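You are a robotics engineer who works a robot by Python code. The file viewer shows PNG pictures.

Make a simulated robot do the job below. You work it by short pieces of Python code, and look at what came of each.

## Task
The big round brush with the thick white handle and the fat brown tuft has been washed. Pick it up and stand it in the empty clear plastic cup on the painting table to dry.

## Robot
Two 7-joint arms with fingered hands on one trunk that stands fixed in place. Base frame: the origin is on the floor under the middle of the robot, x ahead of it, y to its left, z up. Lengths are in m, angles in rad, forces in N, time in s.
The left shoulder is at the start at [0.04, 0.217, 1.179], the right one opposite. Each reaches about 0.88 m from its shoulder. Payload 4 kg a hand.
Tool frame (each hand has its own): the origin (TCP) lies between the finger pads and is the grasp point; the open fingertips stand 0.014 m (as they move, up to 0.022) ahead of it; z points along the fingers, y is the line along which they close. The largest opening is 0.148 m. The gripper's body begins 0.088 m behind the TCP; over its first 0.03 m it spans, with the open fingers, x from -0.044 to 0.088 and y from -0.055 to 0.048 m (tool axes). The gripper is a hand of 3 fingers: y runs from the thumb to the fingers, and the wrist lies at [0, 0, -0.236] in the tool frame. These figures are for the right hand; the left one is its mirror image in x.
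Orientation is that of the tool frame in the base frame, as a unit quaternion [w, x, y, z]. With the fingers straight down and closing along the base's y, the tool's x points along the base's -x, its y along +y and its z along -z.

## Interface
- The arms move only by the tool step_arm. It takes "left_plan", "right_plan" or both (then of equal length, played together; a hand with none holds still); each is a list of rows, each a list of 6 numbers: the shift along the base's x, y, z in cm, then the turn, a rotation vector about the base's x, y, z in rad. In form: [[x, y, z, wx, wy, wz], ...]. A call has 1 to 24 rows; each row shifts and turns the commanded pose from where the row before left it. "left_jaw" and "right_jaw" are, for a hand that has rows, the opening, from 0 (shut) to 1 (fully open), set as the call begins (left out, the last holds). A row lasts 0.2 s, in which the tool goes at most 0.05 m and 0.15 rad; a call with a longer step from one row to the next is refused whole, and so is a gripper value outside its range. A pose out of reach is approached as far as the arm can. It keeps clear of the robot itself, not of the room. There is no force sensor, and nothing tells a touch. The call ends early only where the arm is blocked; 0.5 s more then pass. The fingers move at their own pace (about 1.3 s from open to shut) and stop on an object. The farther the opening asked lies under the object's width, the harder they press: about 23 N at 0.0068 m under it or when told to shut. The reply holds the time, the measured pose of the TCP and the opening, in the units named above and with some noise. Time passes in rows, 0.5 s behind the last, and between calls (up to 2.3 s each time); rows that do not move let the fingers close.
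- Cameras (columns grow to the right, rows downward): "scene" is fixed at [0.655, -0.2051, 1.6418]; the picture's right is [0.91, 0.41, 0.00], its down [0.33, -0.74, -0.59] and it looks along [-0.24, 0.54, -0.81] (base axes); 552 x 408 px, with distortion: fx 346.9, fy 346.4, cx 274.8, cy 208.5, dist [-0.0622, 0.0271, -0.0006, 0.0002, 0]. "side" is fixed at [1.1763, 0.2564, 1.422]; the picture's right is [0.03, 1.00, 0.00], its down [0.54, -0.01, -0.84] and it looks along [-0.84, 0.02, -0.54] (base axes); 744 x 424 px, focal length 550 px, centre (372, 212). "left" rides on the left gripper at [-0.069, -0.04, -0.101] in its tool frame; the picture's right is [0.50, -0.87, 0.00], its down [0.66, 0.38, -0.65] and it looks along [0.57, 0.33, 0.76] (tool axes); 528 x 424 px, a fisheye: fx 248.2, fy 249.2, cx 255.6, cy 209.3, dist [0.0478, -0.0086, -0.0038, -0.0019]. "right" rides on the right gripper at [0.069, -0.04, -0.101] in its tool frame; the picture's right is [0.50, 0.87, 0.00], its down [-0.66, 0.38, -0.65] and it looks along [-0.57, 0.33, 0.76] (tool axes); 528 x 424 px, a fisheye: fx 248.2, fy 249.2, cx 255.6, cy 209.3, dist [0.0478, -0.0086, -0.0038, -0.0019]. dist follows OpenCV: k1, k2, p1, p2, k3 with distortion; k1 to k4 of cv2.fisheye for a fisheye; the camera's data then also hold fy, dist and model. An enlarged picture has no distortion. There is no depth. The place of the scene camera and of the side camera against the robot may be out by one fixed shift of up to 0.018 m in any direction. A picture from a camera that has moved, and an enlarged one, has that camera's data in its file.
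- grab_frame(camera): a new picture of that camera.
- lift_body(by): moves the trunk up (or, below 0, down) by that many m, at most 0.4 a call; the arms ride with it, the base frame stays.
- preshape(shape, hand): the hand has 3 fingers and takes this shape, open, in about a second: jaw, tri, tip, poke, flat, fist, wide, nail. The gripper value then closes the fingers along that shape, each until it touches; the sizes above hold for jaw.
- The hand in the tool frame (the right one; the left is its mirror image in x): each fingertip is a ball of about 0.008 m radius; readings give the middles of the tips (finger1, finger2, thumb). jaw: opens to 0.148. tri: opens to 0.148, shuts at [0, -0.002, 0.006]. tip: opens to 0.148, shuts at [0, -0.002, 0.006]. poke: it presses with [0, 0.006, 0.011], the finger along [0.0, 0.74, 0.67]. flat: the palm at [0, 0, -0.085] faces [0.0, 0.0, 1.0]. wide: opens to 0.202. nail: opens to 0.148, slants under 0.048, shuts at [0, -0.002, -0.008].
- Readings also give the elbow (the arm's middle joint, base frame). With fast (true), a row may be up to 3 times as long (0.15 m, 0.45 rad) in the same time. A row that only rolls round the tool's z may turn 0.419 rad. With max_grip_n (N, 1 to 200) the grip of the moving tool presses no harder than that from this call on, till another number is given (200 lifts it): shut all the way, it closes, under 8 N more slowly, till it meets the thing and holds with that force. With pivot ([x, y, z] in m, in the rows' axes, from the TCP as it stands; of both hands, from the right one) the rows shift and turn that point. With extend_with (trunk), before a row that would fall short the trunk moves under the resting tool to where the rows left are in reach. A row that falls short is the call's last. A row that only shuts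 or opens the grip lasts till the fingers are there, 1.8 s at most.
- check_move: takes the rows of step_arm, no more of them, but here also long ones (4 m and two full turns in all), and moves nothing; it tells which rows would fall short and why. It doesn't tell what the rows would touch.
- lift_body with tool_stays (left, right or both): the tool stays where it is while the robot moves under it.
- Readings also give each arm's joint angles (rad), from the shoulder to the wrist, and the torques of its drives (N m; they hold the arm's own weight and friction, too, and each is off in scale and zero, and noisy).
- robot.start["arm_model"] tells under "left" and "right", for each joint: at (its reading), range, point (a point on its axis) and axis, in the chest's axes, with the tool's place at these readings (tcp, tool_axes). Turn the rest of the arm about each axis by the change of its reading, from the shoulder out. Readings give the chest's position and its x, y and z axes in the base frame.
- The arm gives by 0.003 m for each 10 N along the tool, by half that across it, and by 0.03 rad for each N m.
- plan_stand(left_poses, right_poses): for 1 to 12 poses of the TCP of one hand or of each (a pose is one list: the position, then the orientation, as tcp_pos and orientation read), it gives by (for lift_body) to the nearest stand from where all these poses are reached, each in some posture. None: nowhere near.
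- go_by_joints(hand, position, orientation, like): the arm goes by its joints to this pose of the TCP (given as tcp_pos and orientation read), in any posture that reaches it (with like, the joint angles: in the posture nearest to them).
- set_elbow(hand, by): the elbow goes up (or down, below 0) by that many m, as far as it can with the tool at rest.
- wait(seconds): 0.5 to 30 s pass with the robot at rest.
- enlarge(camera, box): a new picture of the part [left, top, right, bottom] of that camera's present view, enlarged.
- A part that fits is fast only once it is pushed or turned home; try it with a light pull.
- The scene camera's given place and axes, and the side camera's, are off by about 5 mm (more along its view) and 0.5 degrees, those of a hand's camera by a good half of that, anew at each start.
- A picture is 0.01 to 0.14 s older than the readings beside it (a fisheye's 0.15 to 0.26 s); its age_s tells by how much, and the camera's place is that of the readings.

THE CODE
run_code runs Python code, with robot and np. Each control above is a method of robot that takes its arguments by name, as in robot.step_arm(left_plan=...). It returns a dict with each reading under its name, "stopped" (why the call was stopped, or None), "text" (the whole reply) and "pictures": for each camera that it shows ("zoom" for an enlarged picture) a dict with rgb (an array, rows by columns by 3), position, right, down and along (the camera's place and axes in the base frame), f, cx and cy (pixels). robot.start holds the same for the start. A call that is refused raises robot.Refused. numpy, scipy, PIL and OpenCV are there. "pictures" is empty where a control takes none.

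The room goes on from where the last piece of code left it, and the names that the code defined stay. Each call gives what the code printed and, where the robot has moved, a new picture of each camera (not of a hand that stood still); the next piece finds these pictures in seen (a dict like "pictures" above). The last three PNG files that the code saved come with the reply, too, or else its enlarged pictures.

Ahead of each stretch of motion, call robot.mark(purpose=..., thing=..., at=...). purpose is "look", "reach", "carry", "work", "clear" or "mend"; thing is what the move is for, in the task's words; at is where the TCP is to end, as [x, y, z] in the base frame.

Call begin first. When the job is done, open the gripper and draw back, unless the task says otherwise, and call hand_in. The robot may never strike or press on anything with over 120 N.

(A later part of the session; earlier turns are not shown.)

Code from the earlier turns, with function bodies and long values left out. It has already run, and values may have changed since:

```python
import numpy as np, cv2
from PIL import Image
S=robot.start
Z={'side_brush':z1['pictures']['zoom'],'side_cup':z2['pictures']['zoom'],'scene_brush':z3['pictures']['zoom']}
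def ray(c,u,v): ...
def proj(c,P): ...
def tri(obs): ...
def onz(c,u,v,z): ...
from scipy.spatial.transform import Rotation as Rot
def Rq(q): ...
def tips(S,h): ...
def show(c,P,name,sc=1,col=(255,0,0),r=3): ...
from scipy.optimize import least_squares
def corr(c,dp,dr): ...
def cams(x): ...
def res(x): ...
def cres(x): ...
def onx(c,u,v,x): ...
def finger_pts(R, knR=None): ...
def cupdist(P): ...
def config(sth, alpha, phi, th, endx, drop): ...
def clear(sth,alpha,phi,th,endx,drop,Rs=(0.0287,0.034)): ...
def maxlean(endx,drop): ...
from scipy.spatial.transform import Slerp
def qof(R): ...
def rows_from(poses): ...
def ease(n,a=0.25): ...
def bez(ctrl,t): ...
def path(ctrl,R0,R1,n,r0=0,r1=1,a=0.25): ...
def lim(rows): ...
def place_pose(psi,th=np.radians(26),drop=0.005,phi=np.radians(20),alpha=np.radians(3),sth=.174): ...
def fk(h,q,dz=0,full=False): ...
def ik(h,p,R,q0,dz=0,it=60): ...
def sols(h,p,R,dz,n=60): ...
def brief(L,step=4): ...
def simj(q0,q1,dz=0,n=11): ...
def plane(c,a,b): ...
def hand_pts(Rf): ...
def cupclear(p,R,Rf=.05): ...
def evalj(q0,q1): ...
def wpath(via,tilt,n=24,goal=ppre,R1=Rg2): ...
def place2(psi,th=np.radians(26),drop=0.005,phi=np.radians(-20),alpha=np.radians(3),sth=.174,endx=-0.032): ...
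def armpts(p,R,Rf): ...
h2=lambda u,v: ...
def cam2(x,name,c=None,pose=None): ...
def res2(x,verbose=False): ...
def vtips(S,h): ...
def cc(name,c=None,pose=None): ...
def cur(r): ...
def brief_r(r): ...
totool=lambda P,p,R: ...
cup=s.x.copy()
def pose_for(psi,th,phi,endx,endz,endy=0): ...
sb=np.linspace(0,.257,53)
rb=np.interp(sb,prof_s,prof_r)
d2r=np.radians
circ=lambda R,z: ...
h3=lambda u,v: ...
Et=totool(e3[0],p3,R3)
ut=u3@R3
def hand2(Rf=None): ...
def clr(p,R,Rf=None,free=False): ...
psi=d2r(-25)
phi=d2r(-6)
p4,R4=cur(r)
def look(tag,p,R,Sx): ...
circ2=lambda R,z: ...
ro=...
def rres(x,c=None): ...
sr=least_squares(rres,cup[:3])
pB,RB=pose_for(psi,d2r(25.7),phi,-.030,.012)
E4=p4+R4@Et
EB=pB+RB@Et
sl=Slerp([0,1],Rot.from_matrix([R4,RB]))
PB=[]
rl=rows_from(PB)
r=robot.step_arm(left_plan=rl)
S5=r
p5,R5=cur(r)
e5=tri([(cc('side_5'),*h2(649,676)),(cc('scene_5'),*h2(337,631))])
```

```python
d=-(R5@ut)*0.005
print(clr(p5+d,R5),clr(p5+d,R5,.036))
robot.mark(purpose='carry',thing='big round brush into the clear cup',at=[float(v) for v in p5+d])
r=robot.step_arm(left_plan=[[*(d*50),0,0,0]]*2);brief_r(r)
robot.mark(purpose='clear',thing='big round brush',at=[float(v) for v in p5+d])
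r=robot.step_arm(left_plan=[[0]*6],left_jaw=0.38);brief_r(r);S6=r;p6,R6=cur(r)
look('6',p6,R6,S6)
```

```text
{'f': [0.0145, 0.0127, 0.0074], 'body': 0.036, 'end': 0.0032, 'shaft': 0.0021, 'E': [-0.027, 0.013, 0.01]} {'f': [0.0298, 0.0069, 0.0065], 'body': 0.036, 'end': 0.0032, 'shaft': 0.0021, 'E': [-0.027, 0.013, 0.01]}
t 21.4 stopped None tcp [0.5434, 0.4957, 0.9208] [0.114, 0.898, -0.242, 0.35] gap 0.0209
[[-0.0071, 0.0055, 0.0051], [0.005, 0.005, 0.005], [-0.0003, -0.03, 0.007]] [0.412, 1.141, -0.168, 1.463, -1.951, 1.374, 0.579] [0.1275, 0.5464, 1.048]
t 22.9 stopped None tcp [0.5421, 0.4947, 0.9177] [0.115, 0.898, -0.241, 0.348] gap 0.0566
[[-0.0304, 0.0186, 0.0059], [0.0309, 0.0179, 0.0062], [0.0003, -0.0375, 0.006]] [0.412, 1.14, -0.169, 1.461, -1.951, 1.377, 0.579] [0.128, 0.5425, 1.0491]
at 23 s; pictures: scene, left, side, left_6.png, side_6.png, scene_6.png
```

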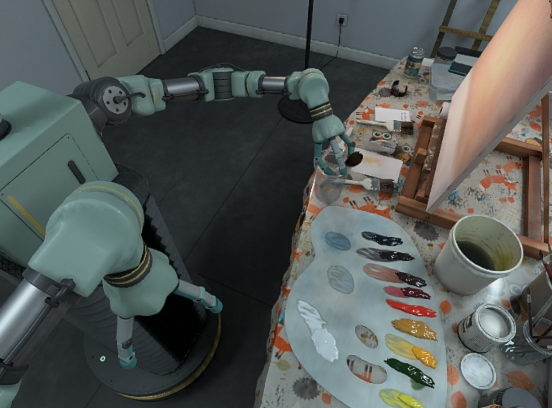

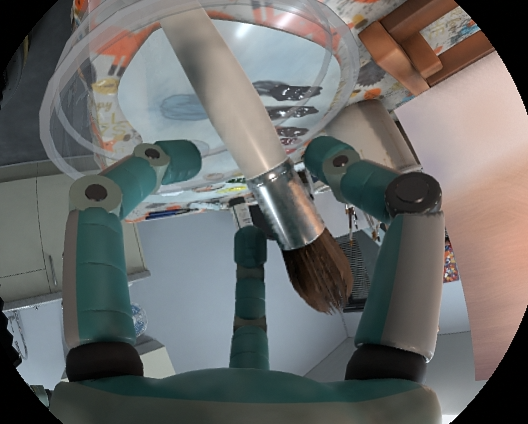

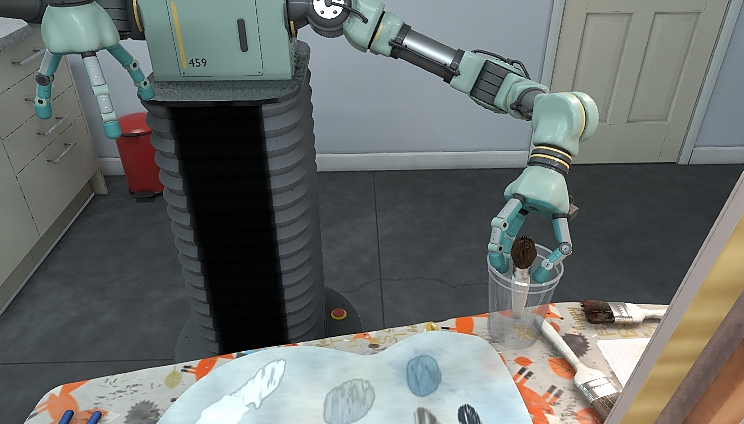

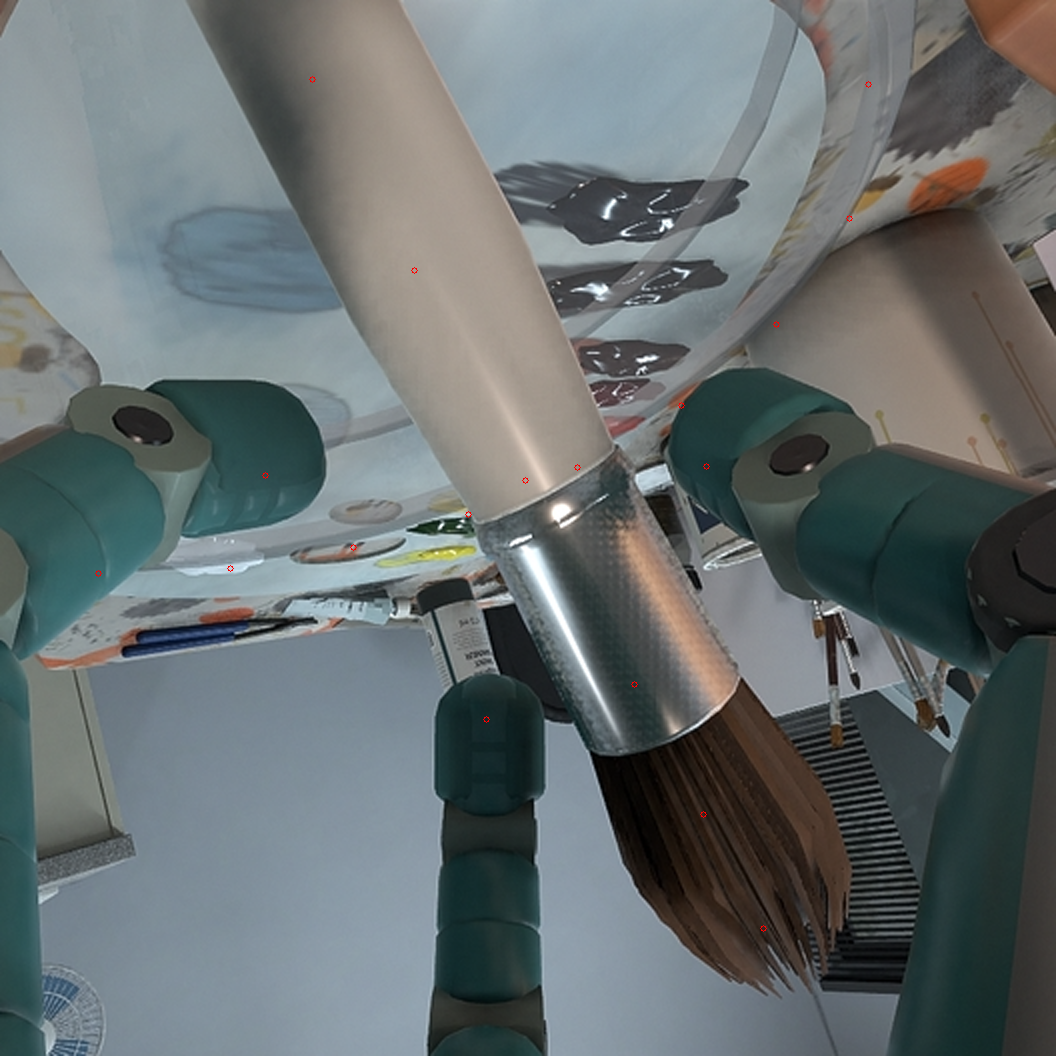

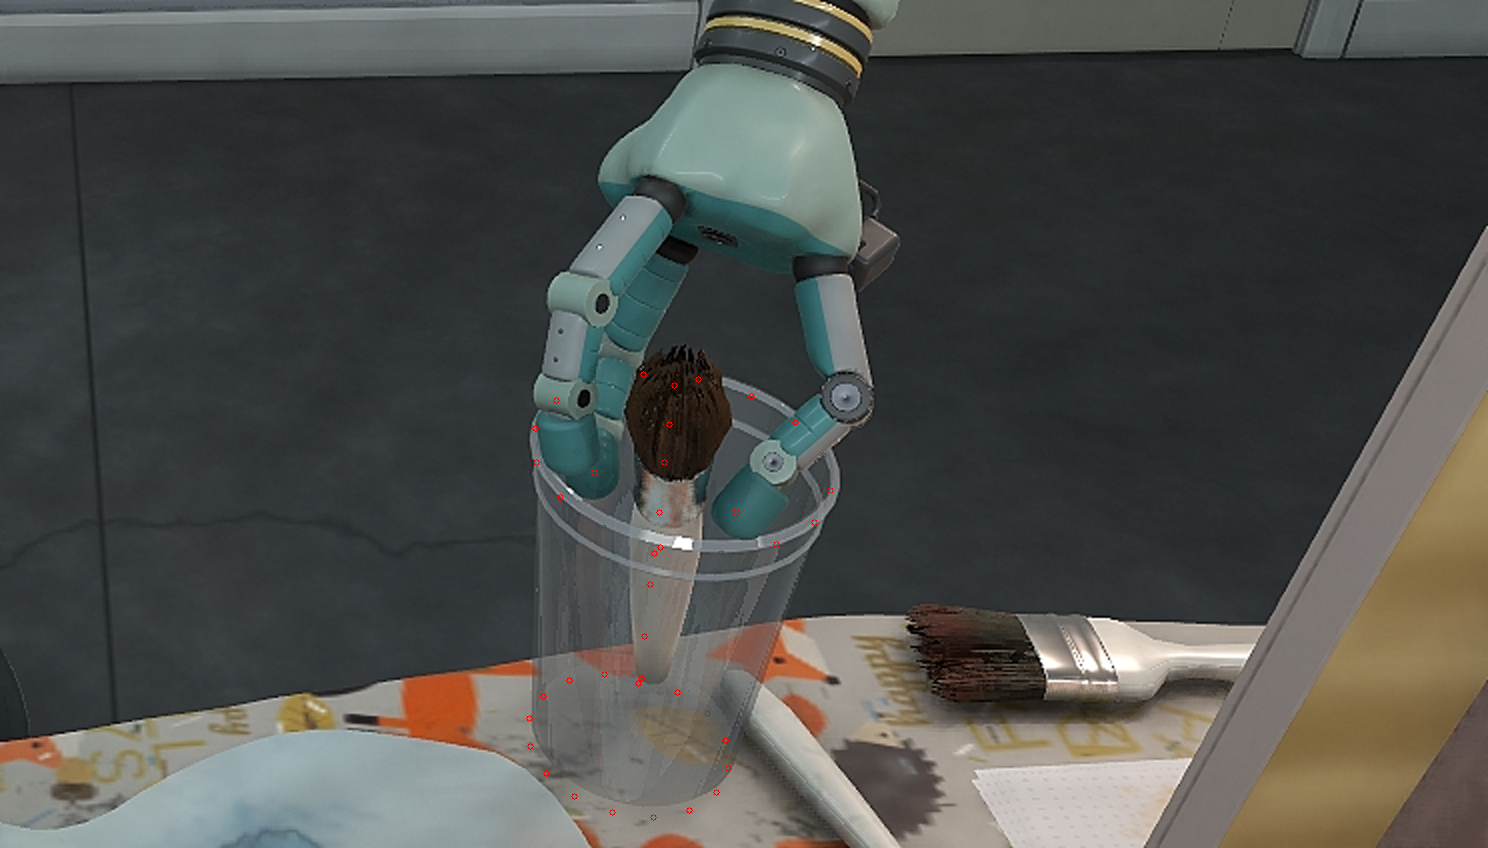

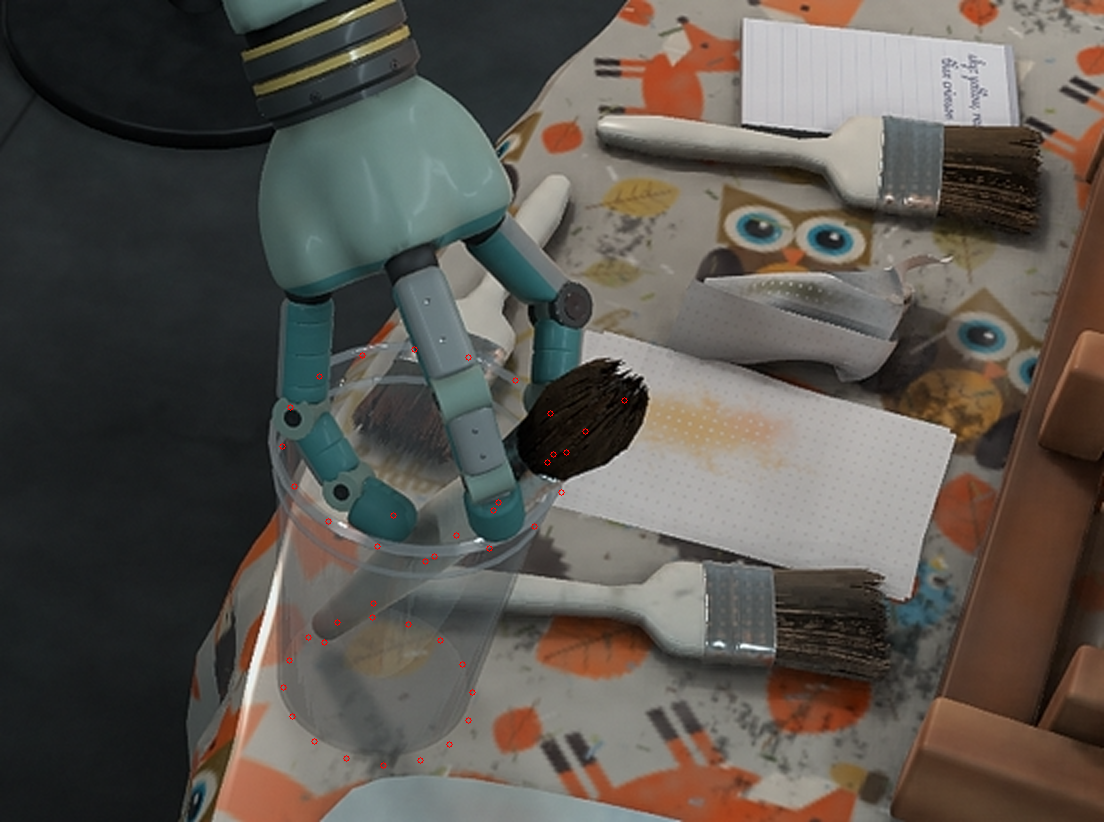

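```python
cup0=np.array([0.5135,0.522,0.7487])
Bp=p5+(Et+sb[:,None]*ut)@R5.T+[-.002,.002,-.002]
def clr2(p,R,Rf):
    F=hand2(Rf);P=p+F[:,:3]@R.T
    return round(float((cupdist(P-cup0)-F[:,3]).min()),4),round(float((np.linalg.norm(P[:,None]-Bp[None],axis=2)-F[:,3:4]-rb[None]).min()),4)
dirn=-R6[:,2]+[0,0,.25];dirn/=np.linalg.norm(dirn)
pa=p6+0.08*dirn;pb=pa+[-0.08,0.0,0.07]
for t in (0,.005,.01,.02,.03,.04,.06,.08): print(t,clr2(p6+t*dirn,R6,.039))
print(clr2(pa,R6,.084),clr2(pb,R6,.084))
r1=rows_from(path([p6,pa],R6,R6,6,a=.4));r2=rows_from(path([pa,pa+.04*dirn,pb],R6,R6,6,a=.3))
t=robot.check_move(left_plan=r1+r2)['text'].split('\n')[0];print(t)
ok=min(min(clr2(p6+t_*dirn,R6,.039)) for t_ in np.linspace(0.005,.08,16))>0.002 and t.startswith('every')
if ok:
    robot.mark(purpose='clear',thing='big round brush',at=[float(v) for v in pb])
    r=robot.step_arm(left_plan=r1);brief_r(r)
    r=robot.step_arm(left_plan=r2,left_jaw=1);brief_r(r)
    Z['side_7']=robot.enlarge(camera='side',box=[440,200,620,370])['pictures']['zoom']
    Z['scene_7']=robot.enlarge(camera='scene',box=[295,125,400,215])['pictures']['zoom']
    show(Z['side_7'],None,'a.png',sc=2);show(Z['scene_7'],None,'b.png',sc=2)
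```

```text
0 (0.0027, 0.002)
0.005 (0.0064, 0.0025)
0.01 (0.0086, 0.0037)
0.02 (0.0131, 0.0079)
0.03 (0.018, 0.0124)
0.04 (0.0241, 0.016)
0.06 (0.0366, 0.027)
0.08 (0.0495, 0.0417)
(0.0275, 0.0549) (0.132, 0.1371)
every row is in reach
t 24.6 stopped None tcp [0.5039, 0.5212, 0.983] [0.115, 0.898, -0.241, 0.348] gap 0.0567
[[-0.0304, 0.0186, 0.0059], [0.0309, 0.0179, 0.0062], [-0.0004, -0.0356, 0.006]] [0.278, 1.3, -0.002, 1.532, -1.831, 1.442, 0.572] [0.0958, 0.5655, 1.0935]
t 26.6 stopped None tcp [0.4232, 0.5212, 1.0532] [0.117, 0.898, -0.244, 0.348] gap 0.148
[[-0.071, 0.0415, 0.0057], [0.0709, 0.0409, 0.0057], [-0.0003, -0.082, 0.006]] [-0.211, 1.285, 0.733, 1.744, -1.936, 1.763, 0.562] [0.0426, 0.5727, 1.0912]
at 27 s; pictures: scene, left, side, a.png, b.png
```

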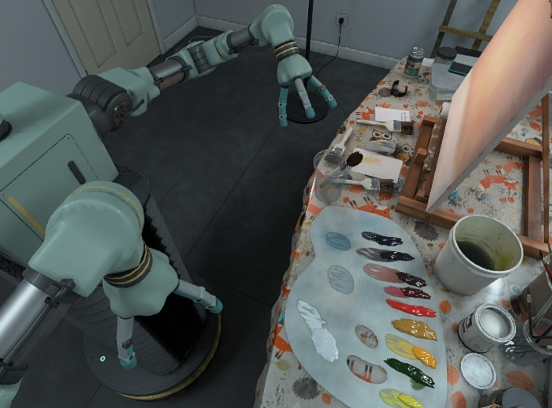

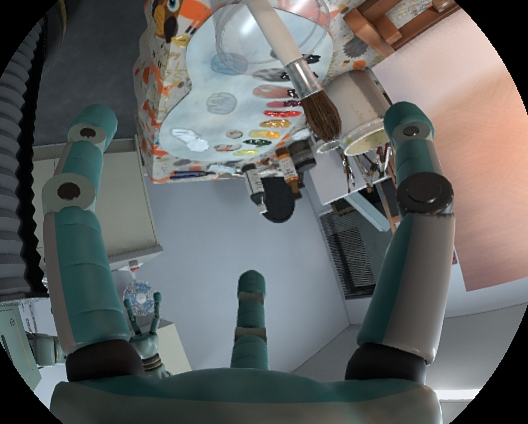

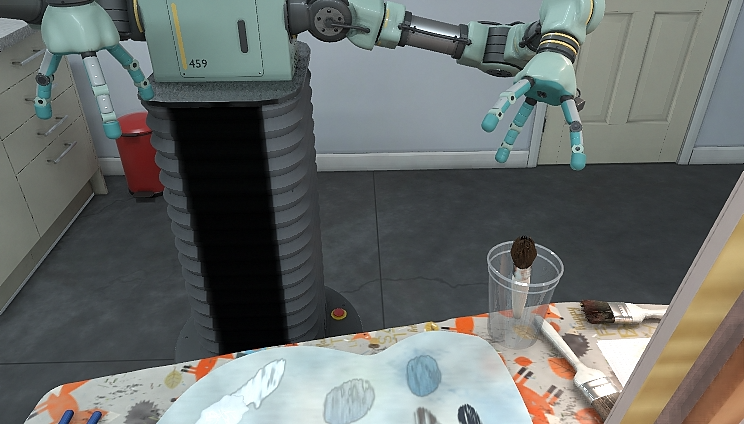

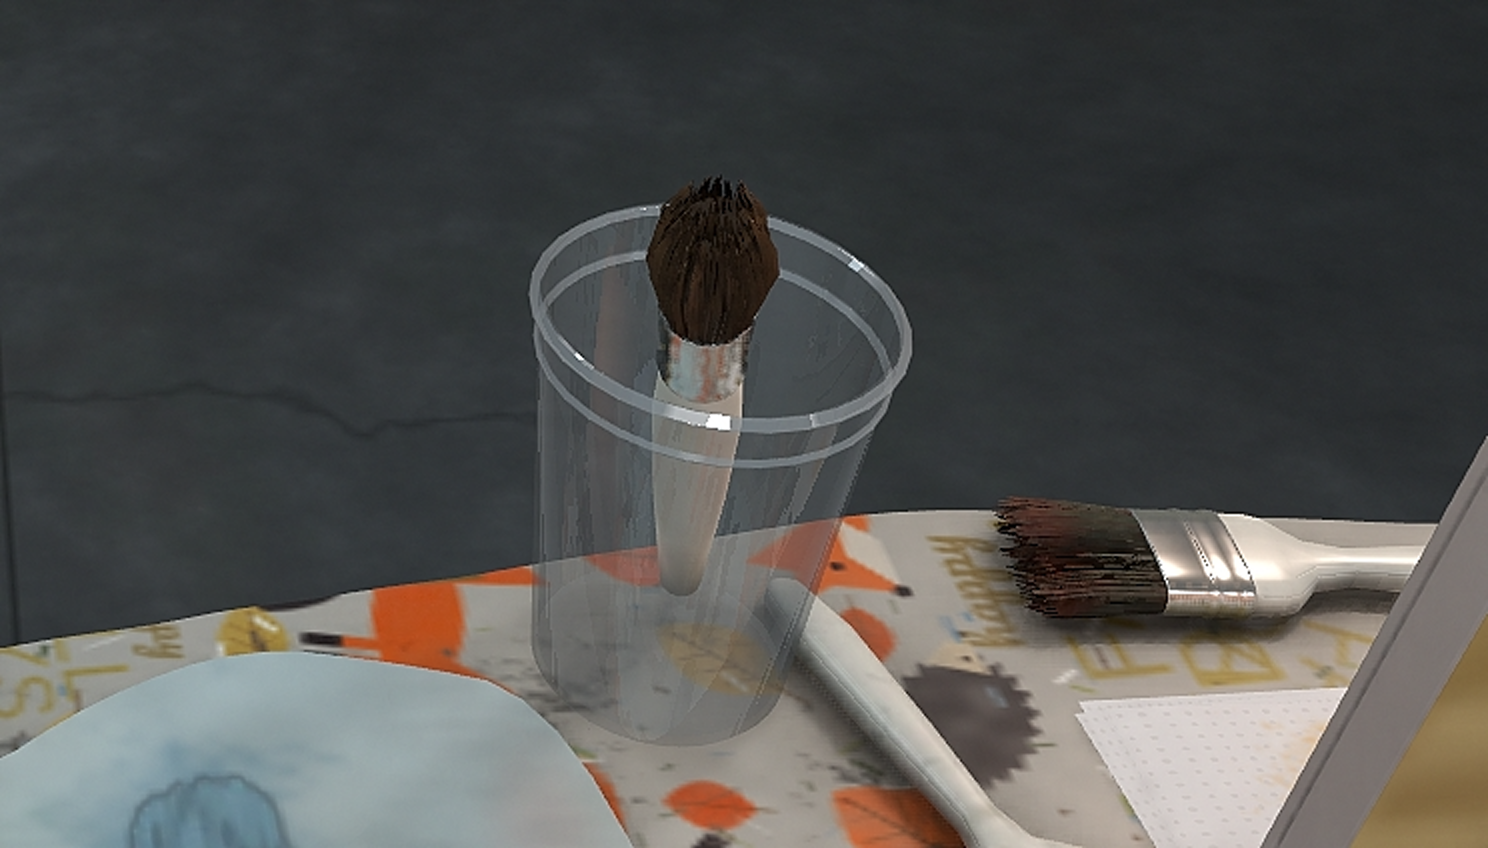

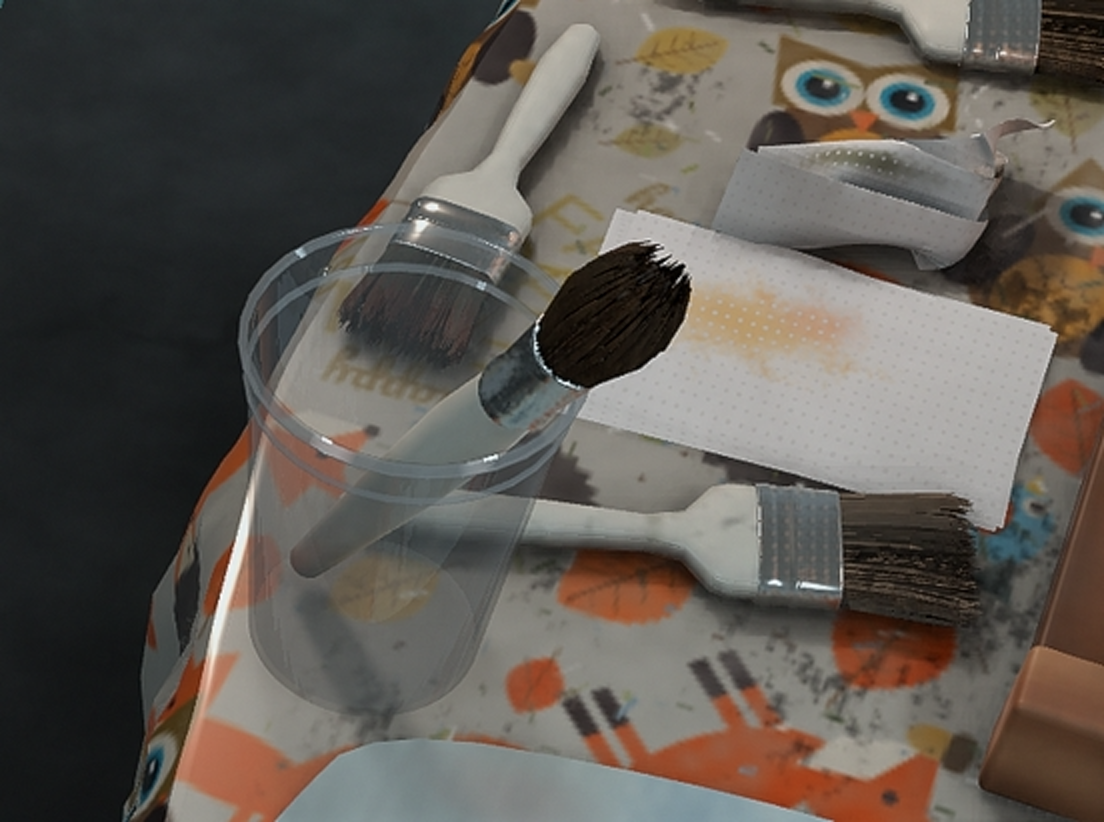

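```python
e7=tri([(cc('side_7'),*h2(681,579)),(cc('scene_7'),*h2(307,561))]);f7=tri([(cc('side_7'),*h2(706,320)),(cc('scene_7'),*h2(567,347))])
u7=f7[0]-e7[0];print(e7,f7,np.linalg.norm(u7),np.degrees(np.arccos(u7[2]/np.linalg.norm(u7))))
print('rim',tri([(cc('side_7'),*h2(721,317)),(cc('scene_7'),*h2(409,348))])[0],'before',tri([(cc('side_cup'),289,105),(cc('scene_cup'),194,203)])[0])
robot.wait(seconds=3)
a=robot.enlarge(camera='side',box=[440,200,620,370])['pictures']['zoom']['rgb'];b=robot.enlarge(camera='scene',box=[295,125,400,215])['pictures']['zoom']['rgb']
def df(a,b): return np.clip(np.abs(cv2.GaussianBlur(a,(3,3),0).astype(int)-cv2.GaussianBlur(b,(3,3),0))*4,0,255).astype(np.uint8)
Image.fromarray(np.hstack([df(a,Z['side_7']['rgb'])[:411],df(b,Z['scene_7']['rgb'])])).save('d1.png')
g=robot.grab_frame(camera='scene')['pictures']['scene']['rgb'];g2=robot.grab_frame(camera='side')['pictures']['side']['rgb']
Image.fromarray(np.hstack([df(g,S['pictures']['scene']['rgb']),df(g2,S['pictures']['side']['rgb'])[16:]])).save('d2.png')
```

```text
(array([0.4861, 0.5363, 0.7603]), [array([ 0.0002, -0.0004, -0.0003]), array([-0.0002,  0.0004,  0.0003])]) (array([0.5649, 0.4992, 0.9377]), [array([-0.0005,  0.0012,  0.0012]), array([ 0.0005, -0.0012, -0.0012])]) 0.19762745254645164 26.149316869308933
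rim [0.5115 0.5233 0.8946] before [0.517  0.5202 0.8962]
at 30 s; pictures: scene, side, d1.png, d2.png
```

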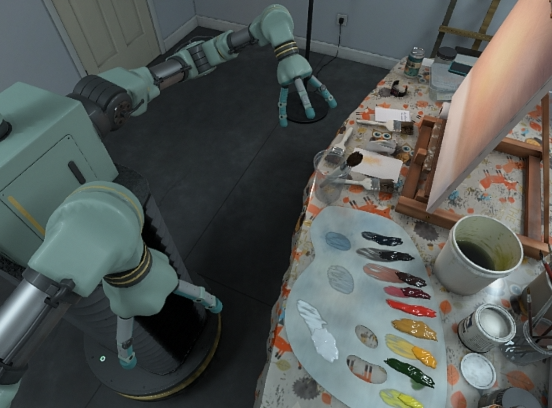

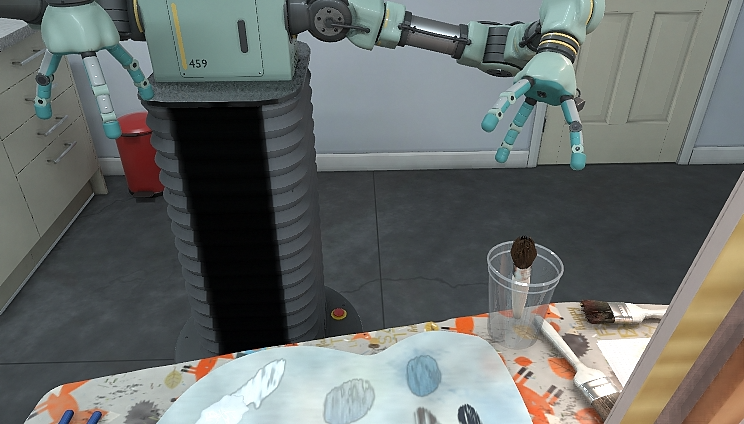

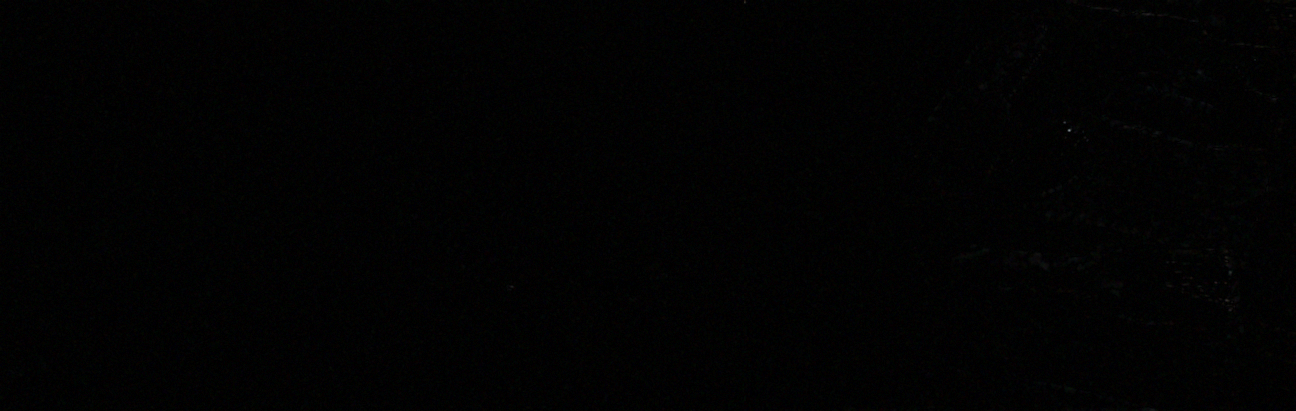

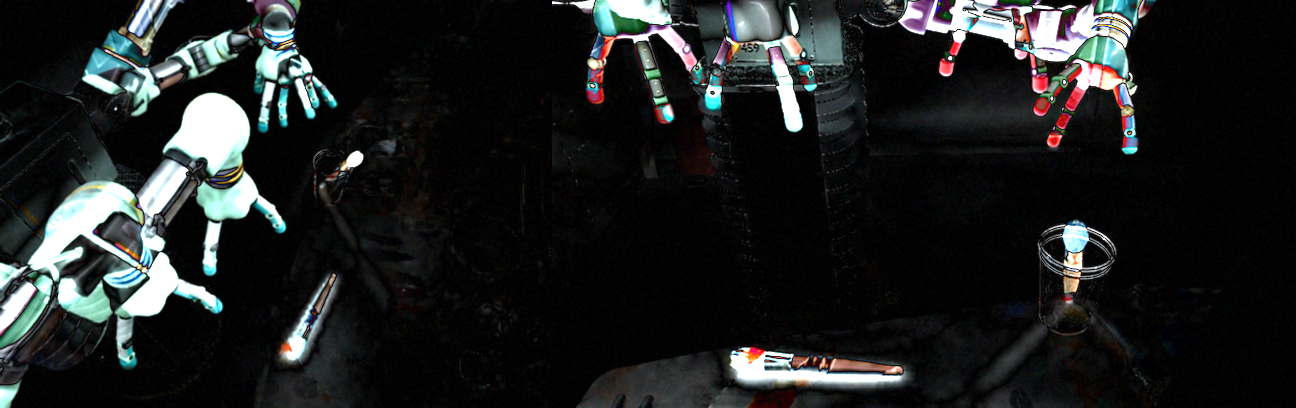

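Request:
hand_in()

```text
Handed in.
```

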